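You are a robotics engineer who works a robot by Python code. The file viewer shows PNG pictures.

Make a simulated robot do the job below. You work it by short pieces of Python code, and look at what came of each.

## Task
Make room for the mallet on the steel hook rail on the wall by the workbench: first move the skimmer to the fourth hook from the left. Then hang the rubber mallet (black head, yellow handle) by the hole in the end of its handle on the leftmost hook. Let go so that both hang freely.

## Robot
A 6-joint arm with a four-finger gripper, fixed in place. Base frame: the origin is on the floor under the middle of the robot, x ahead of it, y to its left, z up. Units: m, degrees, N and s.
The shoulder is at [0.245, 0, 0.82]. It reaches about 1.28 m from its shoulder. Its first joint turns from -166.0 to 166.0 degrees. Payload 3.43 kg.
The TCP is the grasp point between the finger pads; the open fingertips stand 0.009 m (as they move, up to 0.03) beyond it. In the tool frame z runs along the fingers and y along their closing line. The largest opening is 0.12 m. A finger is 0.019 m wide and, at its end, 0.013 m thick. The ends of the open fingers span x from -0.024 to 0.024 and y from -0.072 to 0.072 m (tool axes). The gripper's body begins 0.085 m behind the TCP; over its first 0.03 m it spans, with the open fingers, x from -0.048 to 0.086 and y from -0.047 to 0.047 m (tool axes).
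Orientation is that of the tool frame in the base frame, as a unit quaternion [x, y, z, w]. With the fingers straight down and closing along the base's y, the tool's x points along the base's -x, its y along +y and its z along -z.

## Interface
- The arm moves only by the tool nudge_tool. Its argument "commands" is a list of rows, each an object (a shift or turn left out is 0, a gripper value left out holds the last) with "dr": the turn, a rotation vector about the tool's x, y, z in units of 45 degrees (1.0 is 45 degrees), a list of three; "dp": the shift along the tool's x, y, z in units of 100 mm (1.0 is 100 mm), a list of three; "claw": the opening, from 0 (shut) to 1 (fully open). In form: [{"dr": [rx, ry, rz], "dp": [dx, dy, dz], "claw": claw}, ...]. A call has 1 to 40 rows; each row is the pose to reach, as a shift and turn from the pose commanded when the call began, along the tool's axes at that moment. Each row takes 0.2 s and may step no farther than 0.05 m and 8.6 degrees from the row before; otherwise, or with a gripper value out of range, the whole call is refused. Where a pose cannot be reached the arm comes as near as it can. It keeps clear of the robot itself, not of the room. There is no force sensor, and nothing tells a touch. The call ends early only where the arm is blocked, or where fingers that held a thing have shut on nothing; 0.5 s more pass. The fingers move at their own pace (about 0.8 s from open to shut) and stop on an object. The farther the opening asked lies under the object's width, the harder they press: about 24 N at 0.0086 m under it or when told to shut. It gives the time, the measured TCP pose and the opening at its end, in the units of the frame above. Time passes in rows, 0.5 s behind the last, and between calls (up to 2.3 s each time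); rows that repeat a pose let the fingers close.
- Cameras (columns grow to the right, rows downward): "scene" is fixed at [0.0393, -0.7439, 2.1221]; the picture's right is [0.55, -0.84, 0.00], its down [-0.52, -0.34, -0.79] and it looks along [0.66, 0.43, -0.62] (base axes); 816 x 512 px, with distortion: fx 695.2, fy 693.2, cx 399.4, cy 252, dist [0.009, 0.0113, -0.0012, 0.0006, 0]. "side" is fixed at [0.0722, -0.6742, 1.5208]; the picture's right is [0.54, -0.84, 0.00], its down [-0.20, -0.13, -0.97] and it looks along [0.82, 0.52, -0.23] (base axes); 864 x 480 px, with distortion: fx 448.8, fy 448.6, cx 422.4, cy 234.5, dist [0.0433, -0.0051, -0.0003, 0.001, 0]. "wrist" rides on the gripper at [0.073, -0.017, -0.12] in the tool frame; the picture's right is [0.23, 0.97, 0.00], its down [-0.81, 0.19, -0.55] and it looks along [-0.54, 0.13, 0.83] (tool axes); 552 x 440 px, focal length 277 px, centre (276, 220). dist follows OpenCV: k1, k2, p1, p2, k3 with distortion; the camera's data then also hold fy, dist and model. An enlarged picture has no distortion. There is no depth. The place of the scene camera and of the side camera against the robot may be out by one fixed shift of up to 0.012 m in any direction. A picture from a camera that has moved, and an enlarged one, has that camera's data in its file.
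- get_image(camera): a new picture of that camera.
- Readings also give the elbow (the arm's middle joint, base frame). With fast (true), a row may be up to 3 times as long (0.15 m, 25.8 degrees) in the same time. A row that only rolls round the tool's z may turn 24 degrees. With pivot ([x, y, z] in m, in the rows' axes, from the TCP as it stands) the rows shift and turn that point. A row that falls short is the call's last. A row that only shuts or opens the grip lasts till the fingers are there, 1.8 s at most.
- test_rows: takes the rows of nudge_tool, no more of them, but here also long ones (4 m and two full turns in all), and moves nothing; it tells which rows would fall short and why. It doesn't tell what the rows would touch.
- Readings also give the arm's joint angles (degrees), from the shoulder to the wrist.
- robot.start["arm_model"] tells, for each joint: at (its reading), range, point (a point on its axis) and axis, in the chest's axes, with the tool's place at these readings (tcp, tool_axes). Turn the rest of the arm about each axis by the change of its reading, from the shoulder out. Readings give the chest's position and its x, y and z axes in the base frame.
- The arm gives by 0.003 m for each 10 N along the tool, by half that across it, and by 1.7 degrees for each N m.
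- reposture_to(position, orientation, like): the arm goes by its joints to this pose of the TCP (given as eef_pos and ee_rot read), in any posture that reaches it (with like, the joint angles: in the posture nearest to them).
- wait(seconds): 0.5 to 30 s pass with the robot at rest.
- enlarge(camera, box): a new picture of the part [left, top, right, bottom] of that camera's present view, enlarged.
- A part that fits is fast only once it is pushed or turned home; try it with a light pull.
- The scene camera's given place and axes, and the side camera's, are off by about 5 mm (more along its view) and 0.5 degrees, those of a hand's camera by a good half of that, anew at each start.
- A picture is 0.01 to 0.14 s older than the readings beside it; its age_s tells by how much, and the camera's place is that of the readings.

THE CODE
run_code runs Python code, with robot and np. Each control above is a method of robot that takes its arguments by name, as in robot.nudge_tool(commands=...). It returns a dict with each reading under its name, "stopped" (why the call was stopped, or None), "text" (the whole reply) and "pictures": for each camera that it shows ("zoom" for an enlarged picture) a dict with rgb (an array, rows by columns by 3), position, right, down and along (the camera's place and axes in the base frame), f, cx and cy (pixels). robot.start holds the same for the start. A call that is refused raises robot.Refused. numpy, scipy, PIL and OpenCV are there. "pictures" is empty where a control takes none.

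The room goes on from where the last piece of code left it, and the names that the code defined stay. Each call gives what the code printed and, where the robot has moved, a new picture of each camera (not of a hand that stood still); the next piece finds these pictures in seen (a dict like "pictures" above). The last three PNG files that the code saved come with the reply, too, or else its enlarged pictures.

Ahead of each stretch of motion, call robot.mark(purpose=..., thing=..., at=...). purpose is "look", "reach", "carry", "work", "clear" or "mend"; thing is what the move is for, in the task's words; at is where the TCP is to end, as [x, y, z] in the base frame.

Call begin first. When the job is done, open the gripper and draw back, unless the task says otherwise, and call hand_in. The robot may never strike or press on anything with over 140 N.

Request:
begin()

```text
The code runs in /workdir/runs/start0.
time: 0.0
eef_pos: [0.9178, -0.153, 1.0711]
ee_rot: [0.0, 1.0, -0.001, -0.001]
width: 0.1196
joint angles: [13.1, 15.2, 0.0, 86.6, 0.1, 89.3, -13.1]
elbow: [0.3705, -0.0301, 1.3025]
chest position: [0.2567, 0.0012, 0.8172]
chest axes: [[0.9999, 0.0, -0.0134], [0.0, 1.0, 0.0], [0.0134, 0.0, 0.9999]]
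at 0 s; pictures: scene, wrist, side
```

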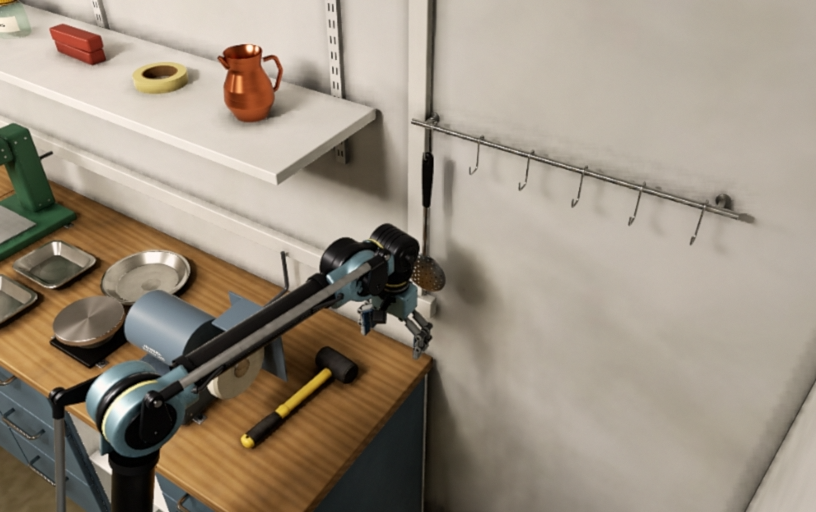

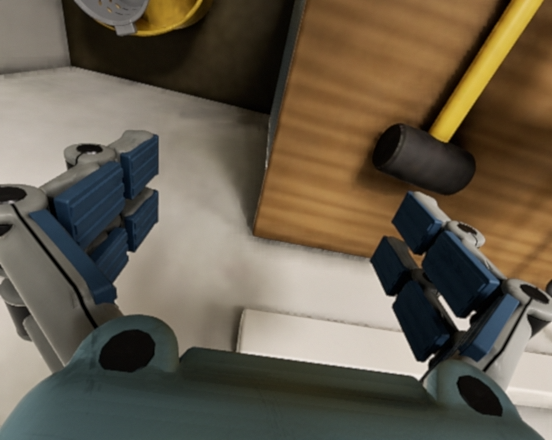

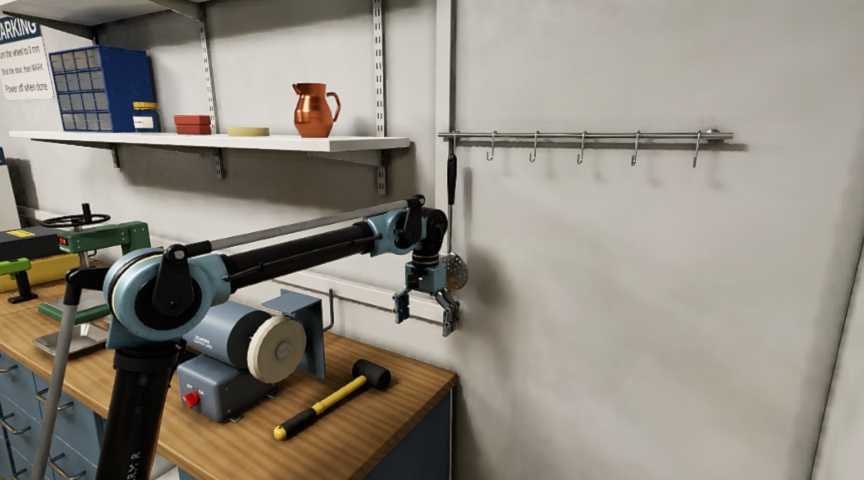

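```python
import json
print(robot.start.keys())
print(robot.start['arm_model'])
for k,p in robot.start['pictures'].items():
    print(k,{a:(b if a!='rgb' else b.shape) for a,b in p.items()})
print(robot.start['text'])
r=robot.enlarge(camera='scene',box=[390,100,510,200])
r=robot.enlarge(camera='side',box=[420,110,520,190])
print({a:(b if a!='rgb' else b.shape) for a,b in r['pictures']['zoom'].items()})
r=robot.enlarge(camera='scene',box=[220,330,380,460])
```

```text
dict_keys(['stopped', 'text', 'time', 'eef_pos', 'ee_rot', 'width', 'joint angles', 'elbow', 'chest position', 'chest axes', 'pictures', 'arm_model'])
{'at': [13.1, 15.24, 0.0, 86.61, 0.15, 89.31, -13.09], 'range': [[-164.0, 164.0], [-52.0, 84.0], [0.0, 0.0], [28.0, 167.0], [-164.0, 164.0], [-115.0, 115.0], [-172.0, 172.0]], 'point': [[-0.0088, 0.0, -0.1566], [-0.011, 0.0, 0.0034], [0.0253, -0.0089, 0.1481], [0.1101, -0.0297, 0.4858], [0.5392, -0.1297, 0.5176], [0.6366, -0.1523, 0.5189], [0.6383, -0.1523, 0.4539]], 'axis': [[0.0134, 0.0, -0.9999], [0.0, 0.0, 0.0], [0.0, 0.0, 0.0], [0.0, 0.0, 0.0], [0.9739, -0.2267, 0.013], [0.2267, 0.974, 0.0056], [0.0257, -0.0003, -0.9997]], 'slides': [False, False, False, False, False, False, False], 'tcp': [0.6429, -0.1524, 0.276], 'tool_axes': [[-0.9997, 0.0002, -0.0257], [0.0002, 1.0, -0.0002], [0.0257, -0.0003, -0.9997]]}
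scene {'position': array([ 0.0393, -0.7439,  2.1221]), 'right': array([ 0.5482, -0.8363,  0.    ]), 'down': array([-0.5153, -0.3378, -0.7876]), 'along': array([ 0.6587,  0.4318, -0.6162]), 'f': 695.2, 'cx': 399.4, 'cy': 252.0, 'fy': 693.2, 'dist': array([ 0.009 ,  0.0113, -0.0012,  0.0006,  0.    ]), 'model': 'radial', 'age_s': 0.086, 'rgb': (512, 816, 3)}
wrist {'position': array([ 0.8443, -0.1679,  1.192 ]), 'right': array([-0.2285,  0.9736,  0.002 ]), 'down': array([0.8121, 0.1895, 0.5518]), 'along': array([ 0.5368,  0.1276, -0.834 ]), 'f': 276.7, 'cx': 276.0, 'cy': 220.0, 'age_s': 0.048, 'rgb': (440, 552, 3)}
side {'position': array([ 0.0722, -0.6742,  1.5208]), 'right': array([ 0.5354, -0.8446,  0.    ]), 'down': array([-0.198 , -0.1255, -0.9721]), 'along': array([ 0.8211,  0.5205, -0.2345]), 'f': 448.8, 'cx': 422.4, 'cy': 234.5, 'fy': 448.6, 'dist': array([ 0.0433, -0.0051, -0.0003,  0.001 ,  0.    ]), 'model': 'radial', 'age_s': 0.096, 'rgb': (480, 864, 3)}
time: 0.0
eef_pos: [0.9178, -0.153, 1.0711]
ee_rot: [0.0, 1.0, -0.001, -0.001]
width: 0.1196
joint angles: [13.1, 15.2, 0.0, 86.6, 0.1, 89.3, -13.1]
elbow: [0.3705, -0.0301, 1.3025]
chest position: [0.2567, 0.0012, 0.8172]
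chest axes: [[0.9999, 0.0, -0.0134], [0.0, 1.0, 0.0], [0.0134, 0.0, 0.9999]]
{'position': array([ 0.0722, -0.6742,  1.5208]), 'right': array([ 0.5354, -0.8446,  0.    ]), 'down': array([-0.198 , -0.1255, -0.9721]), 'along': array([ 0.8211,  0.5205, -0.2345]), 'f': 2700.4, 'cx': 146.6, 'cy': 746.9, 'age_s': 0.096, 'rgb': (480, 864, 3)}
at 0 s; pictures: 002_zoom.png, 003_zoom.png, 004_zoom.png
```

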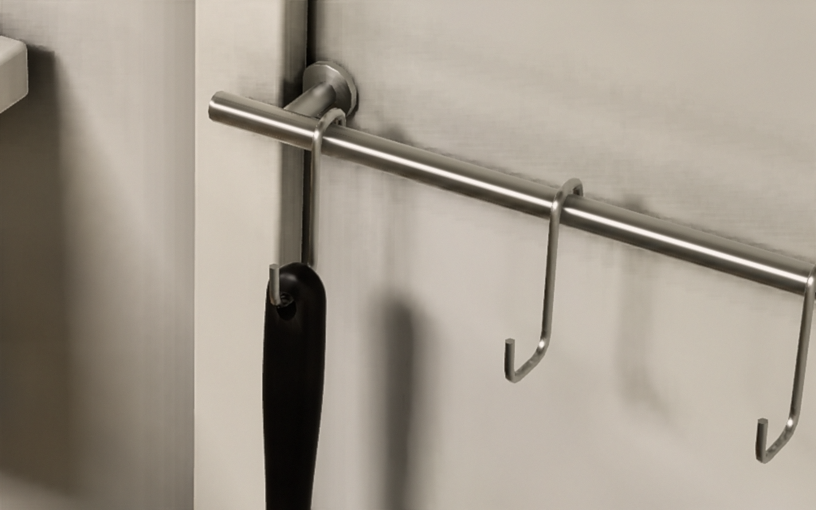

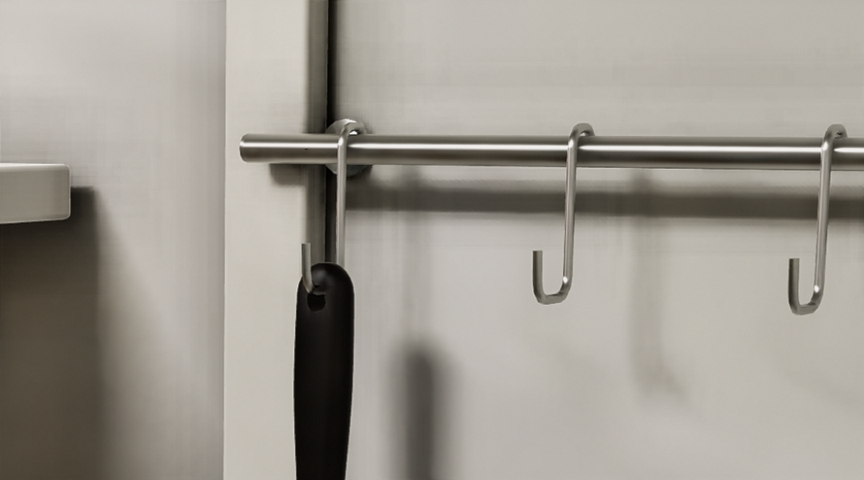

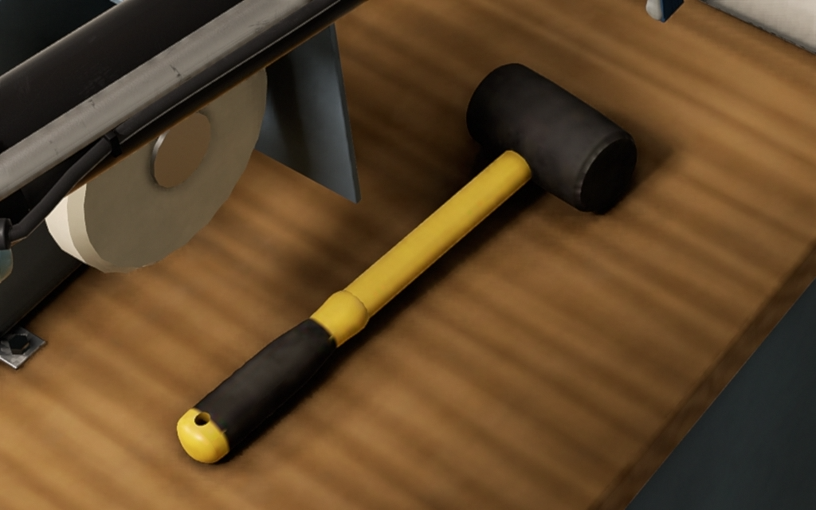

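```python
import cv2, os
from PIL import Image, ImageDraw
from scipy.spatial.transform import Rotation as Rot
np.set_printoptions(precision=4,suppress=True)
Z={}
def zoom(name,cam,box,save=True):
    r=robot.enlarge(camera=cam,box=box)
    p=r['pictures']['zoom']; Z[name]=p
    if save: Image.fromarray(p['rgb']).save(name+'.png')
    return p
def ray(p,uv):
    f=p['f']; fy=p.get('fy',f)
    if 'dist' in p and p['dist'] is not None:
        K=np.array([[f,0,p['cx']],[0,fy,p['cy']],[0,0,1]])
        x,y=cv2.undistortPoints(np.array([[uv]],float),K,np.array(p['dist']))[0,0]
    else:
        x=(uv[0]-p['cx'])/f; y=(uv[1]-p['cy'])/fy
    d=np.array(p['along'])+x*np.array(p['right'])+y*np.array(p['down'])
    return np.array(p['position']),d/np.linalg.norm(d)
def proj(p,X):
    d=np.array(X)-np.array(p['position'])
    z=d@np.array(p['along']); x=d@np.array(p['right'])/z; y=d@np.array(p['down'])/z
    f=p['f']; fy=p.get('fy',f)
    if 'dist' in p and p['dist'] is not None:
        k1,k2,p1,p2,k3=p['dist']; r2=x*x+y*y; s=1+k1*r2+k2*r2**2+k3*r2**3
        x,y=x*s+2*p1*x*y+p2*(r2+2*x*x), y*s+p1*(r2+2*y*y)+2*p2*x*y
    return np.array([p['cx']+f*x,p['cy']+fy*y])
def tri(*obs):
    A=np.zeros((3,3));b=np.zeros(3);rs=[]
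    for p,uv in obs:
        o,d=ray(p,uv); M=np.eye(3)-np.outer(d,d); A+=M;b+=M@o; rs.append((o,M))
    X=np.linalg.solve(A,b)
    return X,[round(float(np.linalg.norm(M@(X-o)))*1000,1) for o,M in rs]
def onplane(p,uv,axis,val):
    o,d=ray(p,uv); return o+d*(val-o[axis])/d[axis]
zoom('sc_h1','scene',[400,105,536,190])
zoom('sd_h1','side',[420,105,564,185])
zoom('sc_h4','scene',[510,140,646,225])
```

```text
at 0 s; pictures: sc_h1.png, sd_h1.png, sc_h4.png
```

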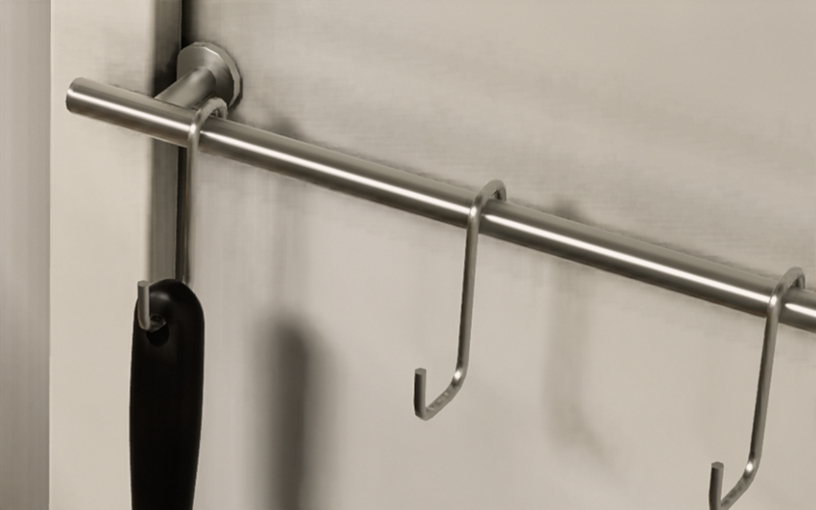

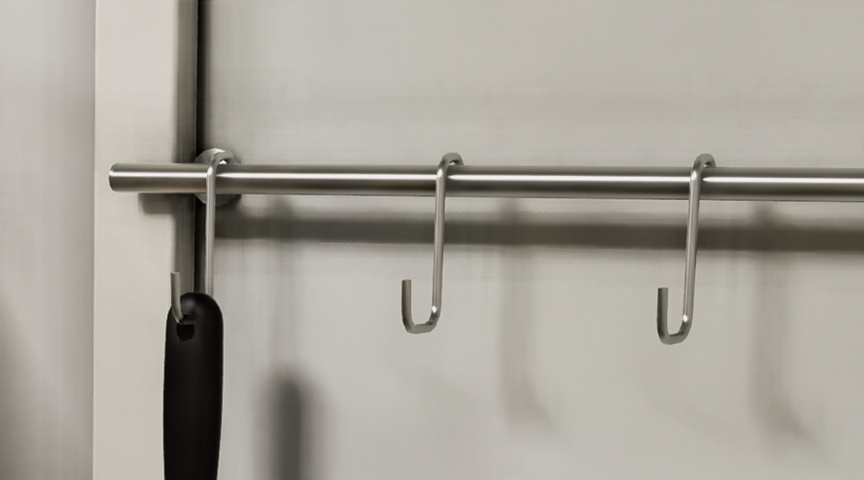

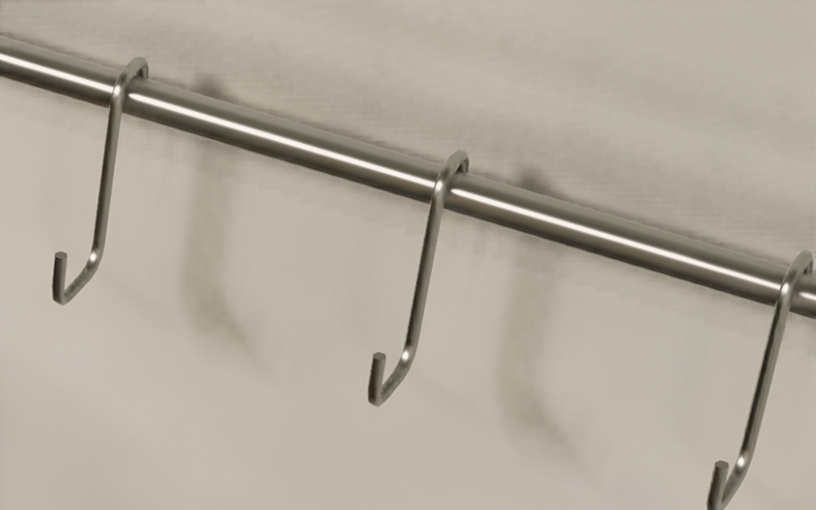

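```python
zoom('sd_h4','side',[510,105,654,185])
zoom('sc_h6','scene',[620,170,756,255])
zoom('sd_h6','side',[610,105,754,185])
```

```text
at 0 s; pictures: sd_h4.png, sc_h6.png, sd_h6.png
```

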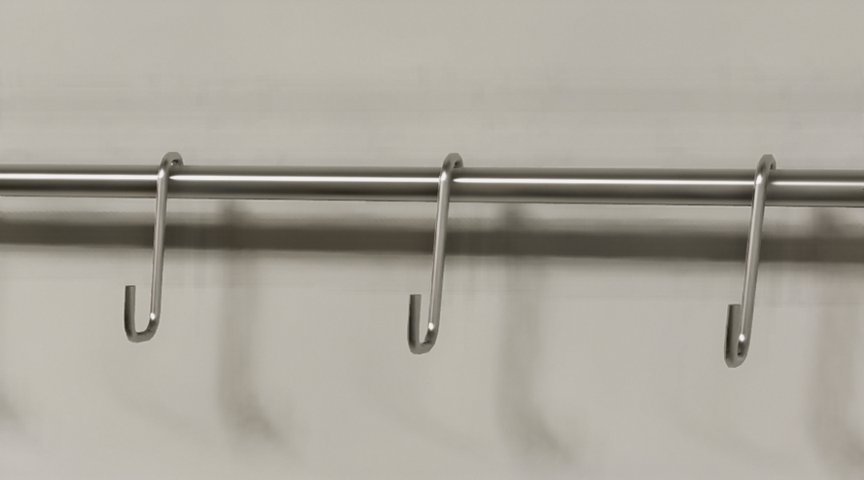

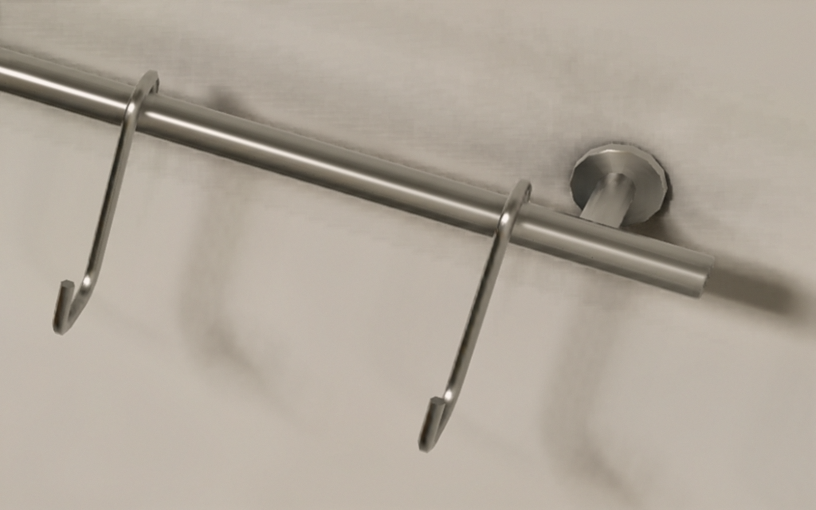

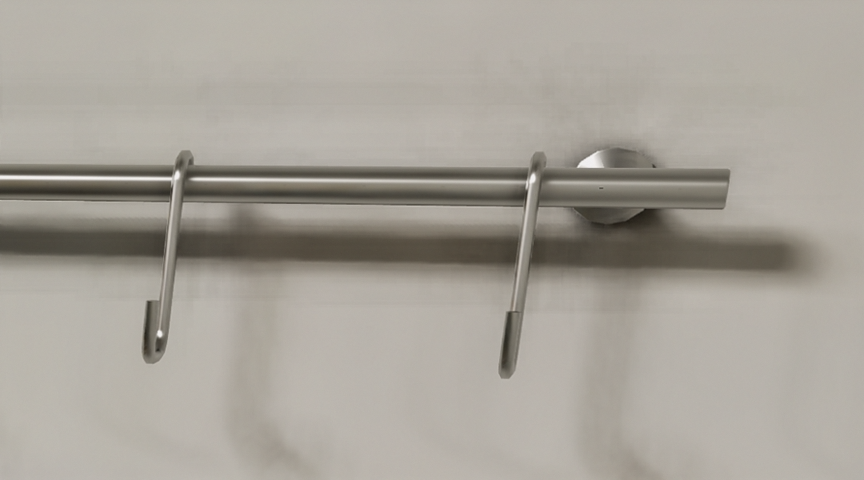

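```python
zoom('sc_sk','scene',[300,135,570,305])
zoom('sd_sk','side',[310,135,610,301])
zoom('sd_ml','side',[255,355,415,444])
```

```text
at 0 s; pictures: sc_sk.png, sd_sk.png, sd_ml.png
```

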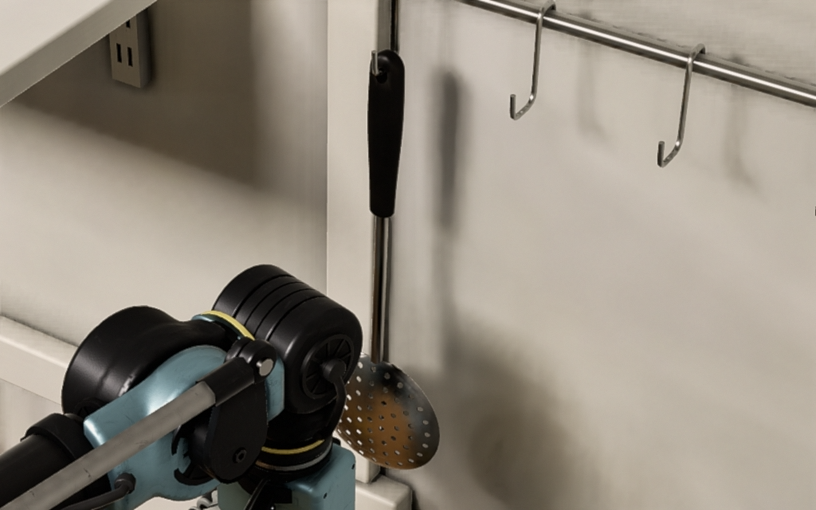

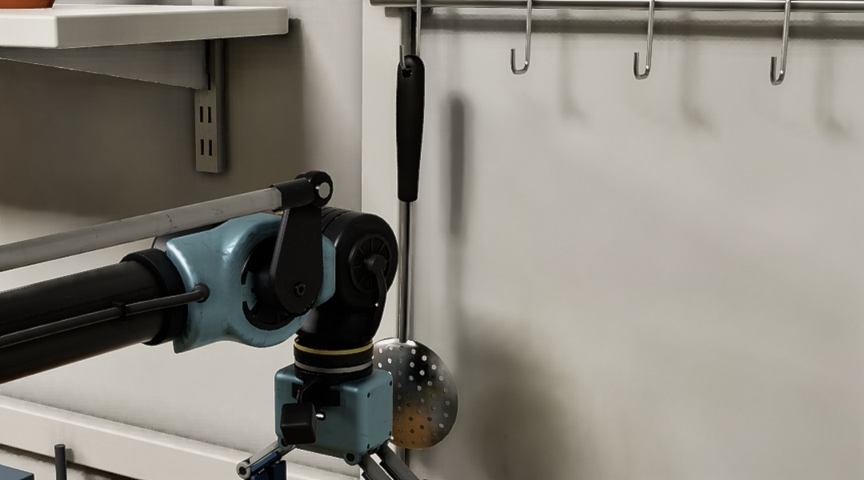

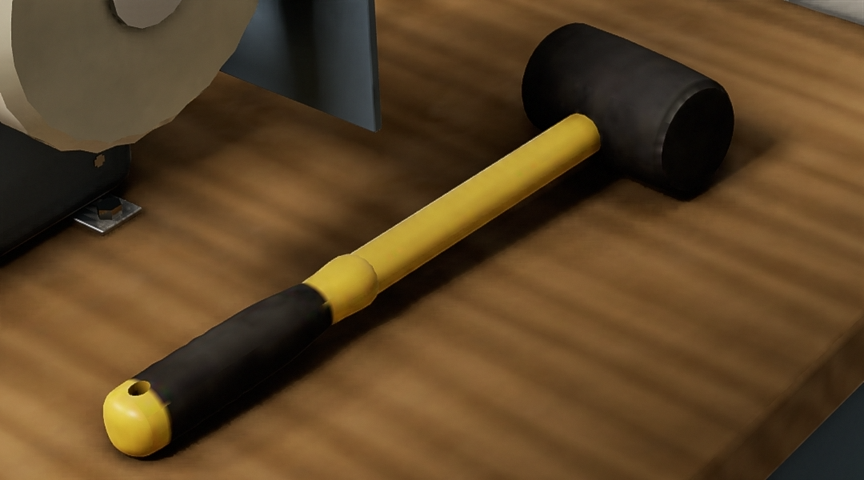

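```python
zoom('sc_ml','scene',[220,330,380,460])
T={}
def t(n,*o):
    X,e=tri(*[(Z[a],b) for a,b in o]); T[n]=X; print(n,X,e)
t('tip1',('sc_h1',(143,283)),('sd_h1',(175,273)))
t('tip2',('sc_h1',(420.5,371)),('sd_h1',(406.5,281)))
t('tip3',('sc_h1',(717.5,465)),('sd_h1',(663,289)))
t('tip3b',('sc_h4',(61,255)),('sd_h4',(130.5,286)))
t('tip4',('sc_h4',(379,355)),('sd_h4',(415,295)))
t('tip5',('sc_h4',(721,464)),('sd_h4',(734,305)))
t('tip6',('sc_h6',(437,401)),('sd_h6',(513,312)))
t('top1',('sc_h1',(215,101)),('sd_h1',(224,152)))
t('top2',('sc_h1',(494,183)),('sd_h1',(451,156)))
t('top4',('sc_h4',(458,154)),('sd_h4',(453,156)))
t('bot2',('sc_h1',(437,407)),('sd_h1',(420,329)))
t('railL',('sc_h1',(73,95)),('sd_h1',(113,178)))
t('railR',('sc_h6',(708,276)),('sd_h6',(728,189)))
t('plateR',('sc_h6',(619,186)),('sd_h6',(615,186)))
t('sk_top',('sc_h1',(172,281)),('sd_h1',(197,293)))
t('sk_hole',('sc_h1',(158,331)),('sd_h1',(186,327)))
t('sk_hend',('sc_sk',(382,214)),('sd_sk',(407,201)))
t('sk_neck',('sc_sk',(380,362)),('sd_sk',(404,341)))
t('sk_bot',('sc_sk',(400,469)),('sd_sk',(412,449)))
```

```text
tip1 [ 1.0225 -0.1501  1.4637] [3.3, 3.3]
tip2 [ 1.0242 -0.2486  1.4634] [3.1, 3.1]
tip3 [ 1.0256 -0.3476  1.4634] [2.8, 2.8]
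tip3b [ 1.0247 -0.348   1.4639] [2.9, 2.9]
tip4 [ 1.0265 -0.4469  1.4638] [2.7, 2.7]
tip5 [ 1.0274 -0.5463  1.4639] [2.4, 2.4]
tip6 [ 1.0285 -0.646   1.464 ] [2.1, 2.1]
top1 [ 1.0623 -0.1503  1.51  ] [3.8, 3.8]
top2 [ 1.0653 -0.2477  1.5089] [3.7, 3.7]
top4 [ 1.0673 -0.4464  1.5095] [2.9, 2.9]
bot2 [ 1.0361 -0.2494  1.4448] [3.0, 3.0]
railL [ 1.0587 -0.1003  1.4993] [3.4, 3.4]
railR [ 1.068  -0.6957  1.5002] [1.8, 1.8]
plateR [ 1.0988 -0.6664  1.5001] [1.7, 1.7]
sk_top [ 1.0419 -0.1494  1.4549] [3.1, 3.1]
sk_hole [ 1.0315 -0.1506  1.442 ] [3.4, 3.4]
sk_hend [ 1.0365 -0.1503  1.3323] [3.8, 3.8]
sk_neck [ 1.0323 -0.1532  1.2096] [5.1, 5.1]
sk_bot [ 1.0397 -0.1637  1.1092] [9.3, 9.3]
at 0 s; pictures: sc_ml.png
```

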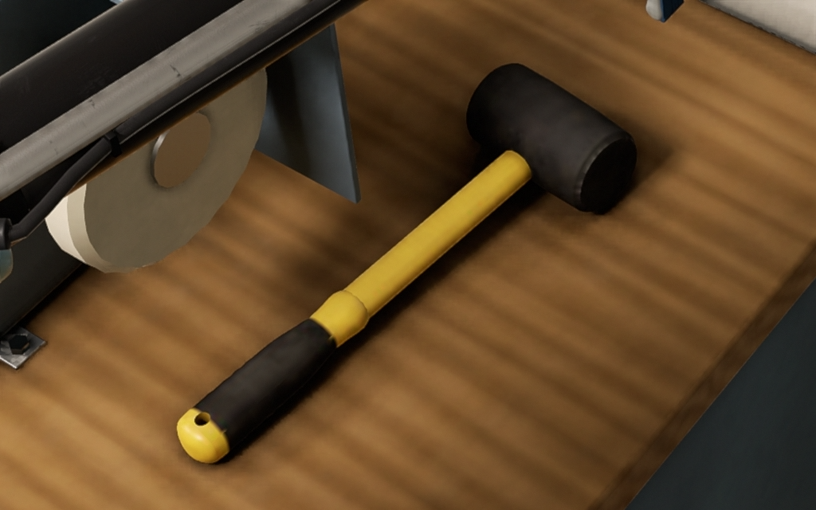

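```python
t('m_hole',('sc_ml',(202.5,419)),('sd_ml',(139,388)))
t('m_face',('sc_ml',(610,175)),('sd_ml',(698,143)))
t('m_joint_top',('sc_ml',(513,152)),('sd_ml',(583,115)))
t('m_seam',('sc_ml',(332,338)),('sd_ml',(327,303)))
t('m_seam2',('sc_ml',(224,433)),('sd_ml',(168,405)))
zoom('sc_g','scene',[335,275,471,360])
zoom('sd_g','side',[355,260,499,340])
zoom('w0','wrist',[0,0,552,440])
```

```text
m_hole [0.6403 0.0487 0.878 ] [4.6, 4.6]
m_face [ 0.9128 -0.0294  0.8724] [5.0, 5.0]
m_joint_top [0.8891 0.0238 0.8825] [3.5, 3.5]
m_seam [0.7238 0.0275 0.8756] [4.6, 4.6]
m_seam2 [0.6416 0.034  0.875 ] [4.2, 4.2]
at 0 s; pictures: sc_g.png, sd_g.png, w0.png
```

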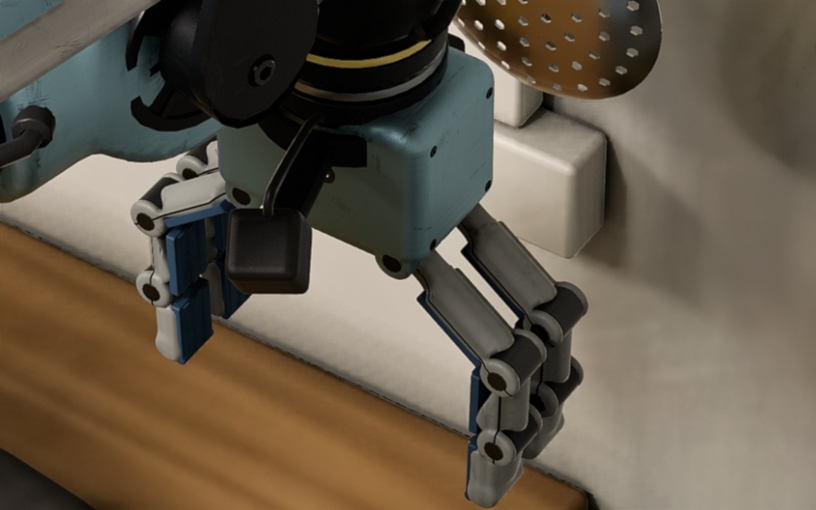

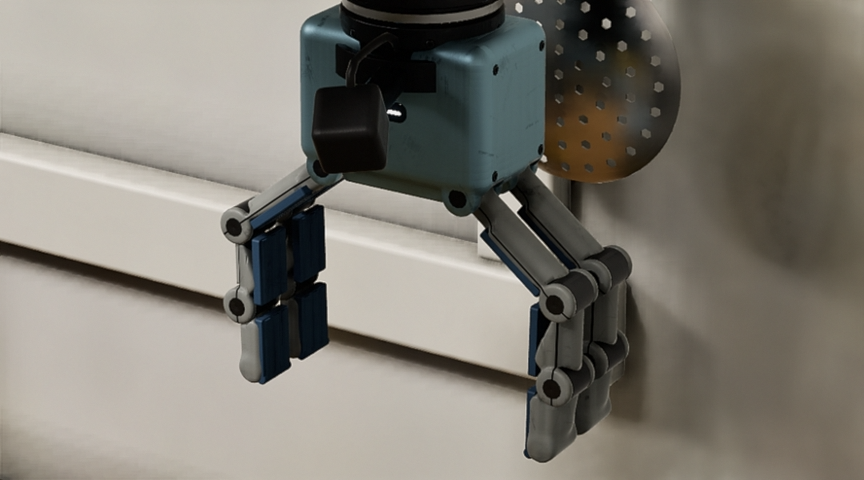

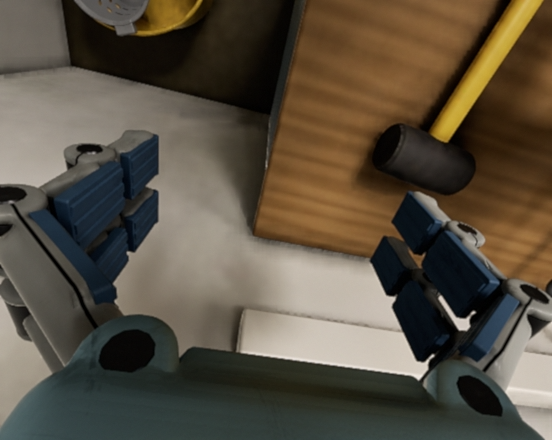

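```python
G={'Lb':((240,196),(320,168),(480,396)),'Lm':((146,220),(234,227),(535,293)),'Ld':((151,291),(237,306),(465,228)),
'Rb':((391,264),(458,199),(127,350)),'Rm':((497,381),(554,305),(8,192)),'Rd':((493,450),(552,389),(90,149))}
p0=np.array(robot.start['eef_pos']);R0=Rot.from_quat(robot.start['ee_rot'])
print(p0,robot.start['ee_rot'])
for k,(a,b,c) in G.items():
    X,e=tri((Z['sc_g'],a),(Z['sd_g'],b)); 
    print(k,X,e,'tool',R0.inv().apply(X-p0), proj(Z['w0'],X),c)
    o,d=ray(Z['w0'],c); o=R0.inv().apply(o-p0); d=R0.inv().apply(d)
    print('    wrist ray', o, d, [o+d*(xx-o[0])/d[0] for xx in (0.025,0.033)])
print({a:(b if a!='rgb' else b.shape) for a,b in Z['w0'].items()})
help(robot.test_rows)
```

```text
[ 0.9178 -0.153   1.0711] [0.0, 1.0, -0.001, -0.001]
Lb [ 0.8879 -0.1231  1.1555] [3.9, 3.9] tool [ 0.0301  0.0298 -0.0844] [432.168  330.5814] (480, 396)
    wrist ray [ 0.0737 -0.0151 -0.1207] [-0.6347  0.6928  0.3424] [array([ 0.025 ,  0.0381, -0.0944]), array([ 0.033 ,  0.0293, -0.0987])]
Lm [ 0.8887 -0.0812  1.1222] [4.1, 4.1] tool [ 0.0292  0.0717 -0.0512] [496.2948 261.5635] (535, 293)
    wrist ray [ 0.0737 -0.0151 -0.1207] [-0.3861  0.7816  0.4899] [array([ 0.025 ,  0.0835, -0.0589]), array([ 0.033 ,  0.0673, -0.069 ])]
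Ld [ 0.8879 -0.0826  1.0891] [4.1, 4.1] tool [ 0.0299  0.0704 -0.0181] [443.9696 208.049 ] (465, 228)
    wrist ray [ 0.0737 -0.0151 -0.1207] [-0.335   0.6602  0.6722] [array([ 0.025 ,  0.0809, -0.0229]), array([ 0.033 ,  0.0651, -0.039 ])]
Rb [ 0.8889 -0.1845  1.155 ] [3.7, 3.7] tool [ 0.0291 -0.0317 -0.0838] [137.0214 286.6207] (127, 350)
    wrist ray [ 0.0737 -0.0151 -0.1207] [-0.8482 -0.2494  0.4673] [array([ 0.025 , -0.0295, -0.0939]), array([ 0.033 , -0.0271, -0.0983])]
Rm [ 0.8907 -0.2256  1.1211] [4.0, 4.0] tool [ 0.0272 -0.0727 -0.0498] [ 34.5469 175.3813] (8, 192)
    wrist ray [ 0.0737 -0.0151 -0.1207] [-0.4855 -0.5966  0.6391] [array([ 0.025 , -0.075 , -0.0566]), array([ 0.033 , -0.0652, -0.0671])]
Rd [ 0.891  -0.2248  1.0871] [3.8, 3.8] tool [ 0.0268 -0.0718 -0.0158] [101.8183 139.2837] (90, 149)
    wrist ray [ 0.0737 -0.0151 -0.1207] [-0.3928 -0.4655  0.7931] [array([ 0.025 , -0.0729, -0.0223]), array([ 0.033 , -0.0634, -0.0385])]
{'position': array([ 0.8443, -0.1679,  1.192 ]), 'right': array([-0.2285,  0.9736,  0.002 ]), 'down': array([0.8121, 0.1895, 0.5518]), 'along': array([ 0.5368,  0.1276, -0.834 ]), 'f': 276.7, 'cx': 276.0, 'cy': 220.0, 'age_s': 0.048, 'rgb': (440, 552, 3)}
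Help on function call in module __main__:

call(**given)
at 0 s; pictures: none, as the robot has not moved
```

```python
def crop(p,box,s,name=None,gamma=1.0,grid=10,pts=None):
    l,tp,r,b=box
    im=p['rgb'][tp:b,l:r]
    im=(255*(im/255.)**gamma).astype(np.uint8)
    im=cv2.resize(im,None,fx=s,fy=s,interpolation=cv2.INTER_CUBIC)
    I=Image.fromarray(im);D=ImageDraw.Draw(I)
    if grid:
        for x in range((l//grid+1)*grid,r,grid):
            X=(x-l+0.5)*s; D.line([(X,0),(X,6)],fill=(255,0,0)); D.text((X-8,7),str(x),fill=(255,0,0))
            for y in range((tp//grid+1)*grid,b,grid):
                Y=(y-tp+0.5)*s; D.point([(X,Y),(X+1,Y),(X,Y+1),(X-1,Y),(X,Y-1)],fill=(0,160,255))
        for y in range((tp//grid+1)*grid,b,grid):
            Y=(y-tp+0.5)*s; D.line([(0,Y),(6,Y)],fill=(255,0,0)); D.text((8,Y-5),str(y),fill=(255,0,0))
    if pts is not None:
        for u,v in pts:
            X=(u-l+0.5)*s;Y=(v-tp+0.5)*s; D.ellipse([X-1.5,Y-1.5,X+1.5,Y+1.5],fill=(0,255,0))
    if name: I.save(name+'.png')
    return I
def hcat(ims,name):
    W=sum(i.width for i in ims);H=max(i.height for i in ims)
    O=Image.new('RGB',(W,H));x=0
    for i in ims:O.paste(i,(x,0));x+=i.width
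    O.save(name+'.png')
hcat([crop(Z['sc_h1'],(400,345,485,430),7),crop(Z['sd_h1'],(385,260,470,345),7)],'a')
hcat([crop(Z['sc_h1'],(125,270,210,355),7,gamma=0.5),crop(Z['sd_h1'],(150,265,235,350),7,gamma=0.5)],'b')
hcat([crop(Z['sc_ml'],(165,385,250,470),7,gamma=0.7),crop(Z['sd_ml'],(95,370,185,465),6,gamma=0.7)],'c')
```

```text
at 0 s; pictures: a.png, b.png, c.png
```

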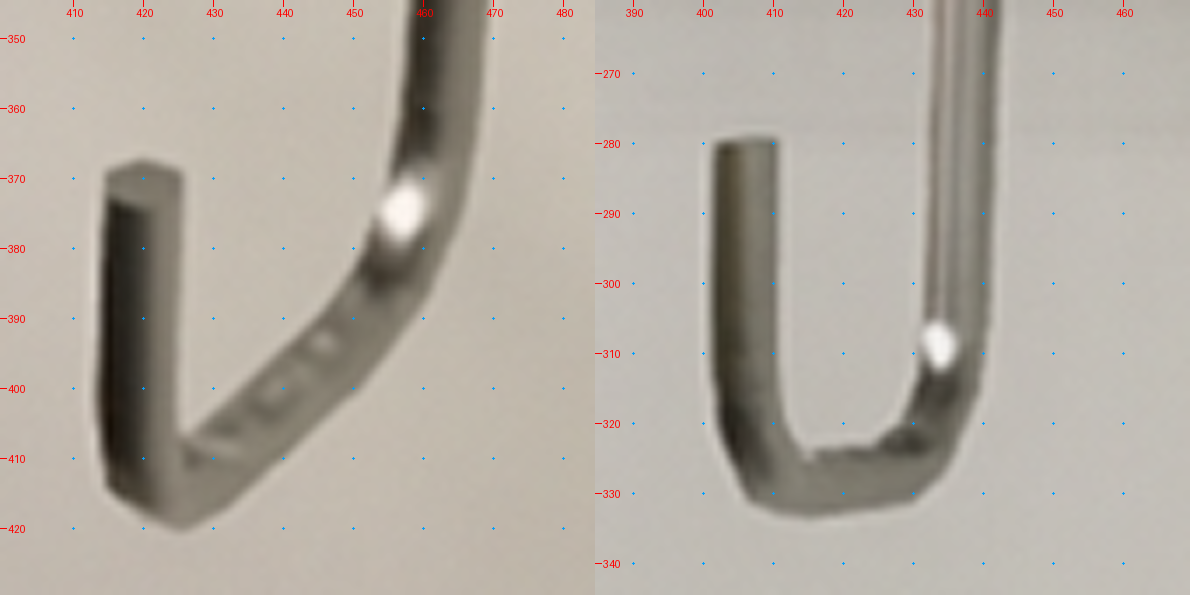

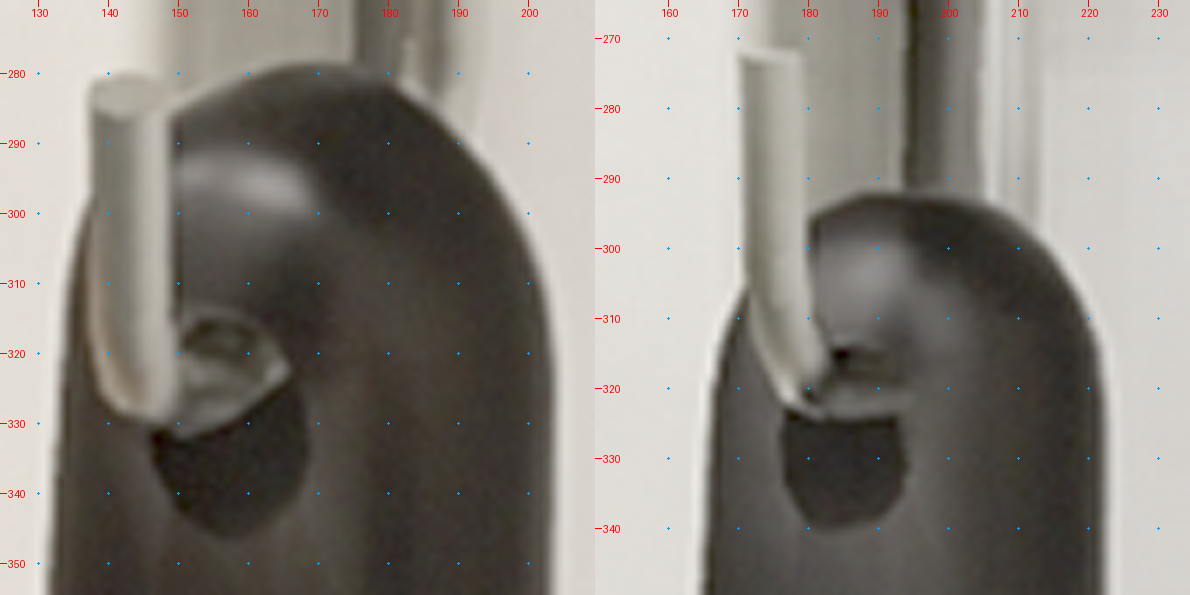

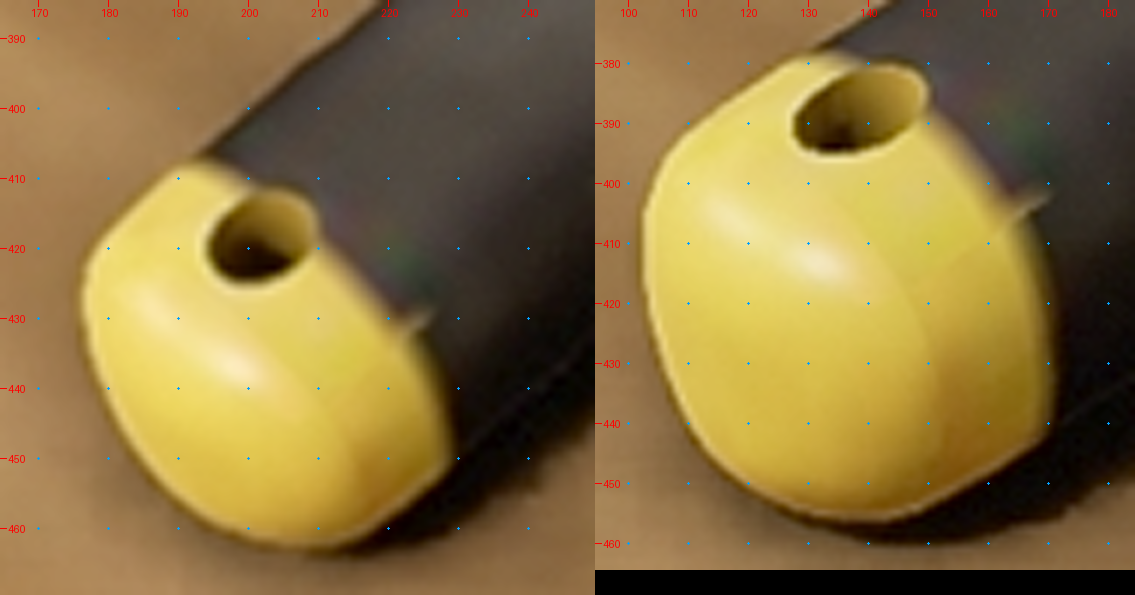

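```python
t('tip2',('sc_h1',(420,371)),('sd_h1',(406,279.5)))
t('k1',('sc_h1',(419,405)),('sd_h1',(405.8,316)))
t('k2',('sc_h1',(425,414)),('sd_h1',(412,328.5)))
t('k3',('sc_h1',(448,395)),('sd_h1',(428,327)))
t('k4',('sc_h1',(461,372)),('sd_h1',(435.5,311)))
# per camera, in the hook's own plane
for nm,pts in (('sc_h1',[(420,371),(419,402),(420,411),(425,414),(448,395),(456,385),(461,372),(463,350),(472,225)]),('sd_h1',[(406,279.5),(405.8,316),(408,325),(413,328.5),(428,327),(433,322),(435.5,311),(437.5,270),(440.5,190)])):
    y=onplane(Z[nm],pts[0],0,T['tip2'][0])[1]
    P=np.array([onplane(Z[nm],q,1,y) for q in pts]); print(nm,y); print((P-P[0])*1000)
for nm in ('sc_h1','sd_h1'):
    print(nm,'mm/px',1000*(T['tip2']-Z[nm]['position'])@Z[nm]['along']/Z[nm]['f'])
# skimmer hole
for nm,pts in (('sc_h1',[(157,313.5),(157,346.5),(146,331),(168.5,333)]),('sd_h1',[(185,313.5),(185,340.3),(176,327),(194.3,329)])):
    P=np.array([onplane(Z[nm],q,0,1.0315) for q in pts]); print(P)
for nm,pts in (('sc_ml',[(194,421),(210,416),(204,411.5),(200,425),(197,414.5),(207.5,422)]),('sd_ml',[(127.5,390.5),(150,385),(143,380),(134,395),(133,383),(145,392)])):
    P=np.array([onplane(Z[nm],q,2,0.878) for q in pts]); print((P-P.mean(0))*1000)
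    print(nm,'mm/px',1000*(T['m_hole']-Z[nm]['position'])@Z[nm]['along']/Z[nm]['f'])
```

```text
tip2 [ 1.0232 -0.2489  1.464 ] [3.1, 3.1]
k1 [ 1.026  -0.248   1.4502] [3.1, 3.1]
k2 [ 1.0296 -0.2488  1.4454] [2.8, 2.8]
k3 [ 1.0438 -0.2492  1.4451] [2.9, 2.9]
k4 [ 1.0494 -0.2499  1.4508] [3.2, 3.2]
sc_h1 -0.25240206273711563
[[  0.       0.       0.    ]
 [  0.8463   0.     -11.4115]
 [  1.974    0.     -15.2028]
 [  5.5474  -0.     -18.117 ]
 [ 20.4958   0.     -18.9397]
 [ 25.5638   0.     -17.9088]
 [ 28.3631  -0.     -14.6376]
 [ 28.5401   0.      -6.8348]
 [ 27.8945   0.      37.2031]]
sd_h1 -0.24546273373824667
[[  0.       0.       0.    ]
 [  0.9283   0.     -13.6524]
 [  3.2168   0.     -17.159 ]
 [  7.9279   0.     -18.7616]
 [ 21.8963   0.     -19.0457]
 [ 26.4689   0.     -17.4118]
 [ 28.4743   0.     -13.3234]
 [ 28.9728   0.       2.2668]
 [ 29.0834   0.      32.4259]]
sc_h1 mm/px 0.3045405282061534
sd_h1 mm/px 0.37647396356644697
[[ 1.0315 -0.154   1.4492]
 [ 1.0315 -0.1543  1.4372]
 [ 1.0315 -0.1501  1.4415]
 [ 1.0315 -0.1584  1.4435]]
[[ 1.0315 -0.1462  1.4474]
 [ 1.0315 -0.1464  1.4368]
 [ 1.0315 -0.1421  1.442 ]
 [ 1.0315 -0.1505  1.4415]]
[[-3.7805  2.5004  0.    ]
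 [ 3.5619 -2.588   0.    ]
 [ 3.9852  2.286   0.    ]
 [-3.9428 -2.1267  0.    ]
 [ 0.3595  4.1353  0.    ]
 [-0.1834 -4.207   0.    ]]
sc_ml mm/px 0.5531774354292428
[[-3.6949  2.3994  0.    ]
 [ 3.5467 -2.5853  0.    ]
 [ 4.1745  2.3157  0.    ]
 [-4.1916 -2.0531  0.    ]
 [ 0.7008  4.2563  0.    ]
 [-0.5355 -4.3331  0.    ]]
sd_ml mm/px 0.406660813379654
at 0 s; pictures: none, as the robot has not moved
```

```python
zoom('sc_me','scene',[190,390,326,475],False)
zoom('sd_me','side',[215,385,359,465],False)
zoom('sc_mh','scene',[305,325,441,410],False)
zoom('sd_mh','side',[335,335,479,415],False)
hcat([crop(Z['sc_me'],(290,150,560,370),3,gamma=0.6,grid=20),crop(Z['sd_me'],(330,120,630,350),2.5,gamma=0.6,grid=20)],'a')
crop(Z['sc_mh'],(0,0,816,510),1.5,'b',gamma=0.55,grid=50)
crop(Z['sd_mh'],(0,0,864,480),1.5,'c',gamma=0.55,grid=50)
t('plate',('sc_ml',(46,342)),('sd_ml',(141,208)))
t('plate2',('sc_ml',(15,367)),('sd_ml',(103,231)))
```

```text
plate [0.6126 0.0643 0.9689] [33.8, 33.8]
plate2 [0.5932 0.0654 0.9688] [35.0, 35.0]
at 0 s; pictures: a.png, b.png, c.png
```

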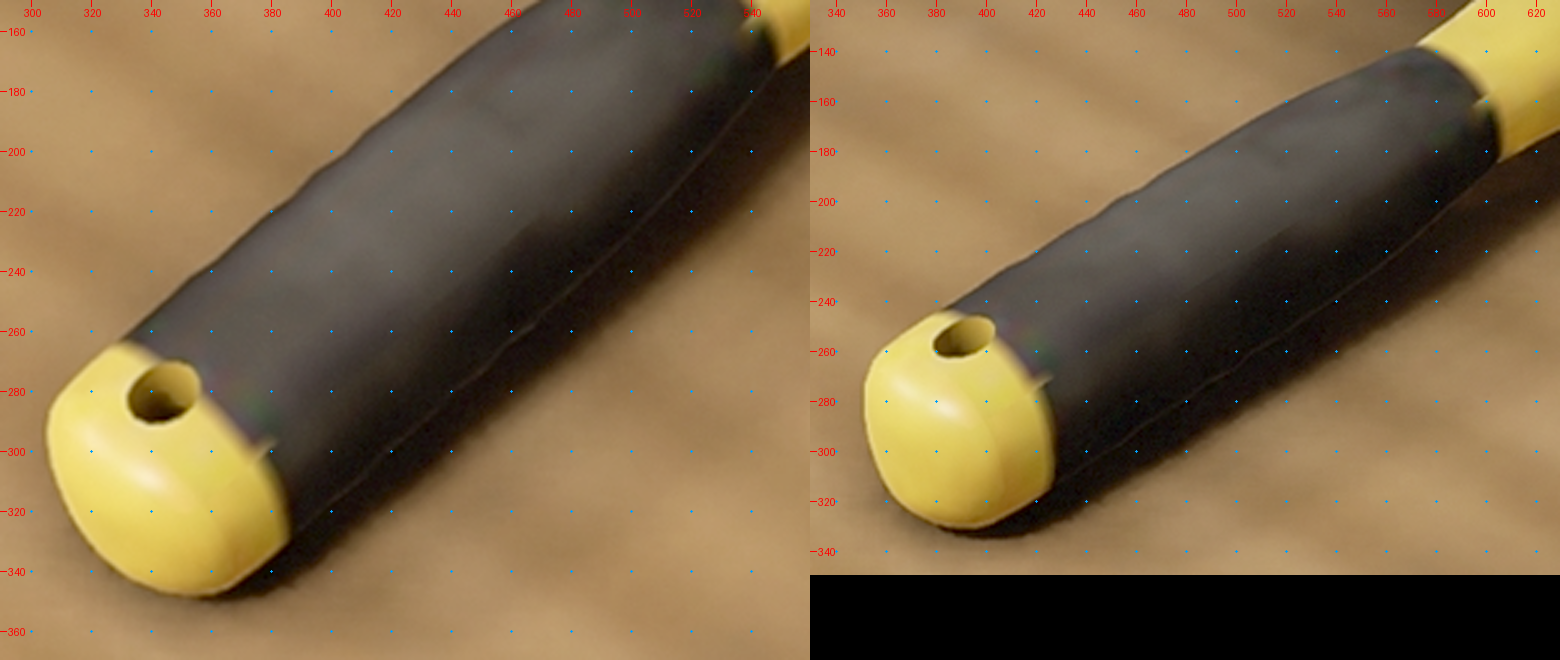

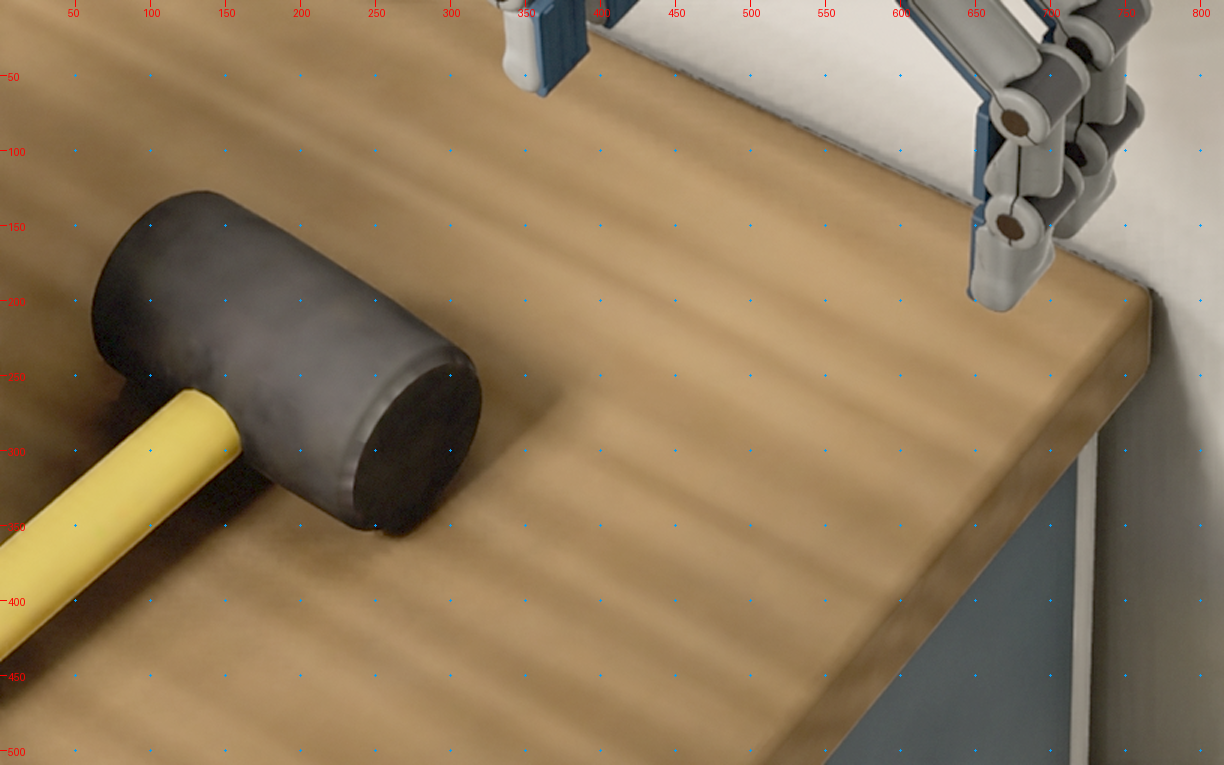

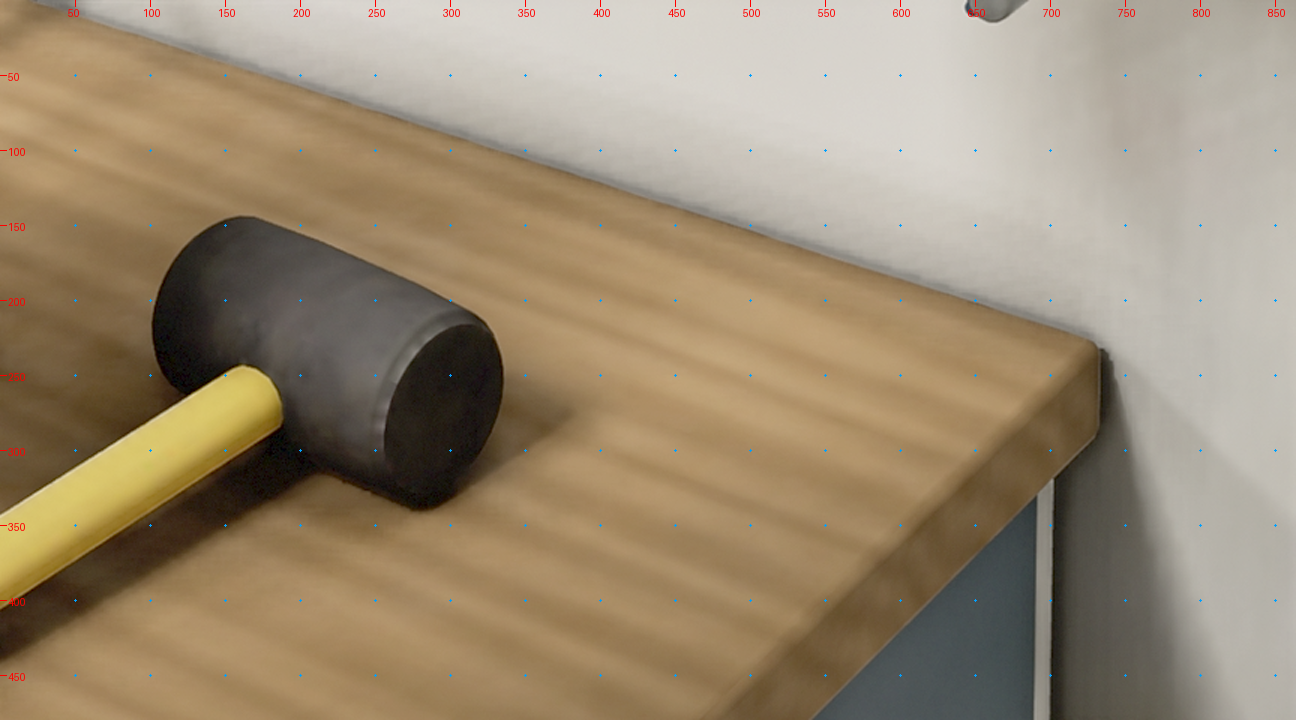

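```python
t('corner',('sc_mh',(764,193)),('sd_mh',(731,229)))
t('corner_b',('sc_mh',(765,246)),('sd_mh',(731,288)))
t('m_face',('sc_mh',(278,295)),('sd_mh',(295,275)))
t('m_hole',('sc_me',(344,280.3)),('sd_me',(391,254)))
print(proj(Z['w0'],T['corner']),proj(Z['w0'],T['m_face']))
ax=np.array([0.9128+0.005,0.0205,0.8724])-np.array([0.6403,0.0487,0.863]); ax/=np.linalg.norm(ax)
ey=np.cross([0,0,1],ax);ey/=np.linalg.norm(ey);ez=np.cross(ax,ey)
for nm,hole,pts in (('sc_me',(344,280.3),[(311,280),(322,269),(372,342),(384,332),(400,204),(420,186),(460,279),(480,258)]),('sd_me',(391,254),[(360,258),(376,247),(410,326),(422,319),(460,196),(500,172),(500,264),(540,236)])):
    o,d=ray(Z[nm],hole); H=o+d*((T['m_hole']-o)@d)
    for q in pts:
        o,d=ray(Z[nm],q); n=np.cross(d,ax); n/=np.linalg.norm(n)
        print(nm,q,'n',round(n@ey,3),round(n@ez,3),'off',round(1000*(o-H)@n,2))
```

```text
corner [ 1.0934 -0.1471  0.8418] [4.4, 4.4]
corner_b [ 1.0918 -0.1491  0.8122] [4.8, 4.8]
m_face [ 0.9138 -0.0278  0.8721] [4.8, 4.8]
m_hole [0.6403 0.0491 0.8781] [4.5, 4.5]
[251.838 228.415] [379.0118 139.6646]
sc_me (311, 280) n -0.827 -0.562 off -7.9
sc_me (322, 269) n -0.827 -0.562 off -8.3
sc_me (372, 342) n -0.839 -0.545 off 23.38
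sc_me (384, 332) n -0.839 -0.545 off 23.56
sc_me (400, 204) n -0.827 -0.562 off -7.57
sc_me (420, 186) n -0.827 -0.562 off -7.75
sc_me (460, 279) n -0.84 -0.543 off 27.54
sc_me (480, 258) n -0.84 -0.543 off 26.68
sd_me (360, 258) n -0.642 -0.767 off -4.68
sd_me (376, 247) n -0.642 -0.767 off -4.98
sd_me (410, 326) n -0.664 -0.748 off 25.23
sd_me (422, 319) n -0.664 -0.747 off 25.49
sd_me (460, 196) n -0.642 -0.767 off -4.52
sd_me (500, 172) n -0.642 -0.766 off -4.21
sd_me (500, 264) n -0.664 -0.748 off 24.37
sd_me (540, 236) n -0.663 -0.749 off 23.83
at 0 s; pictures: none, as the robot has not moved
```

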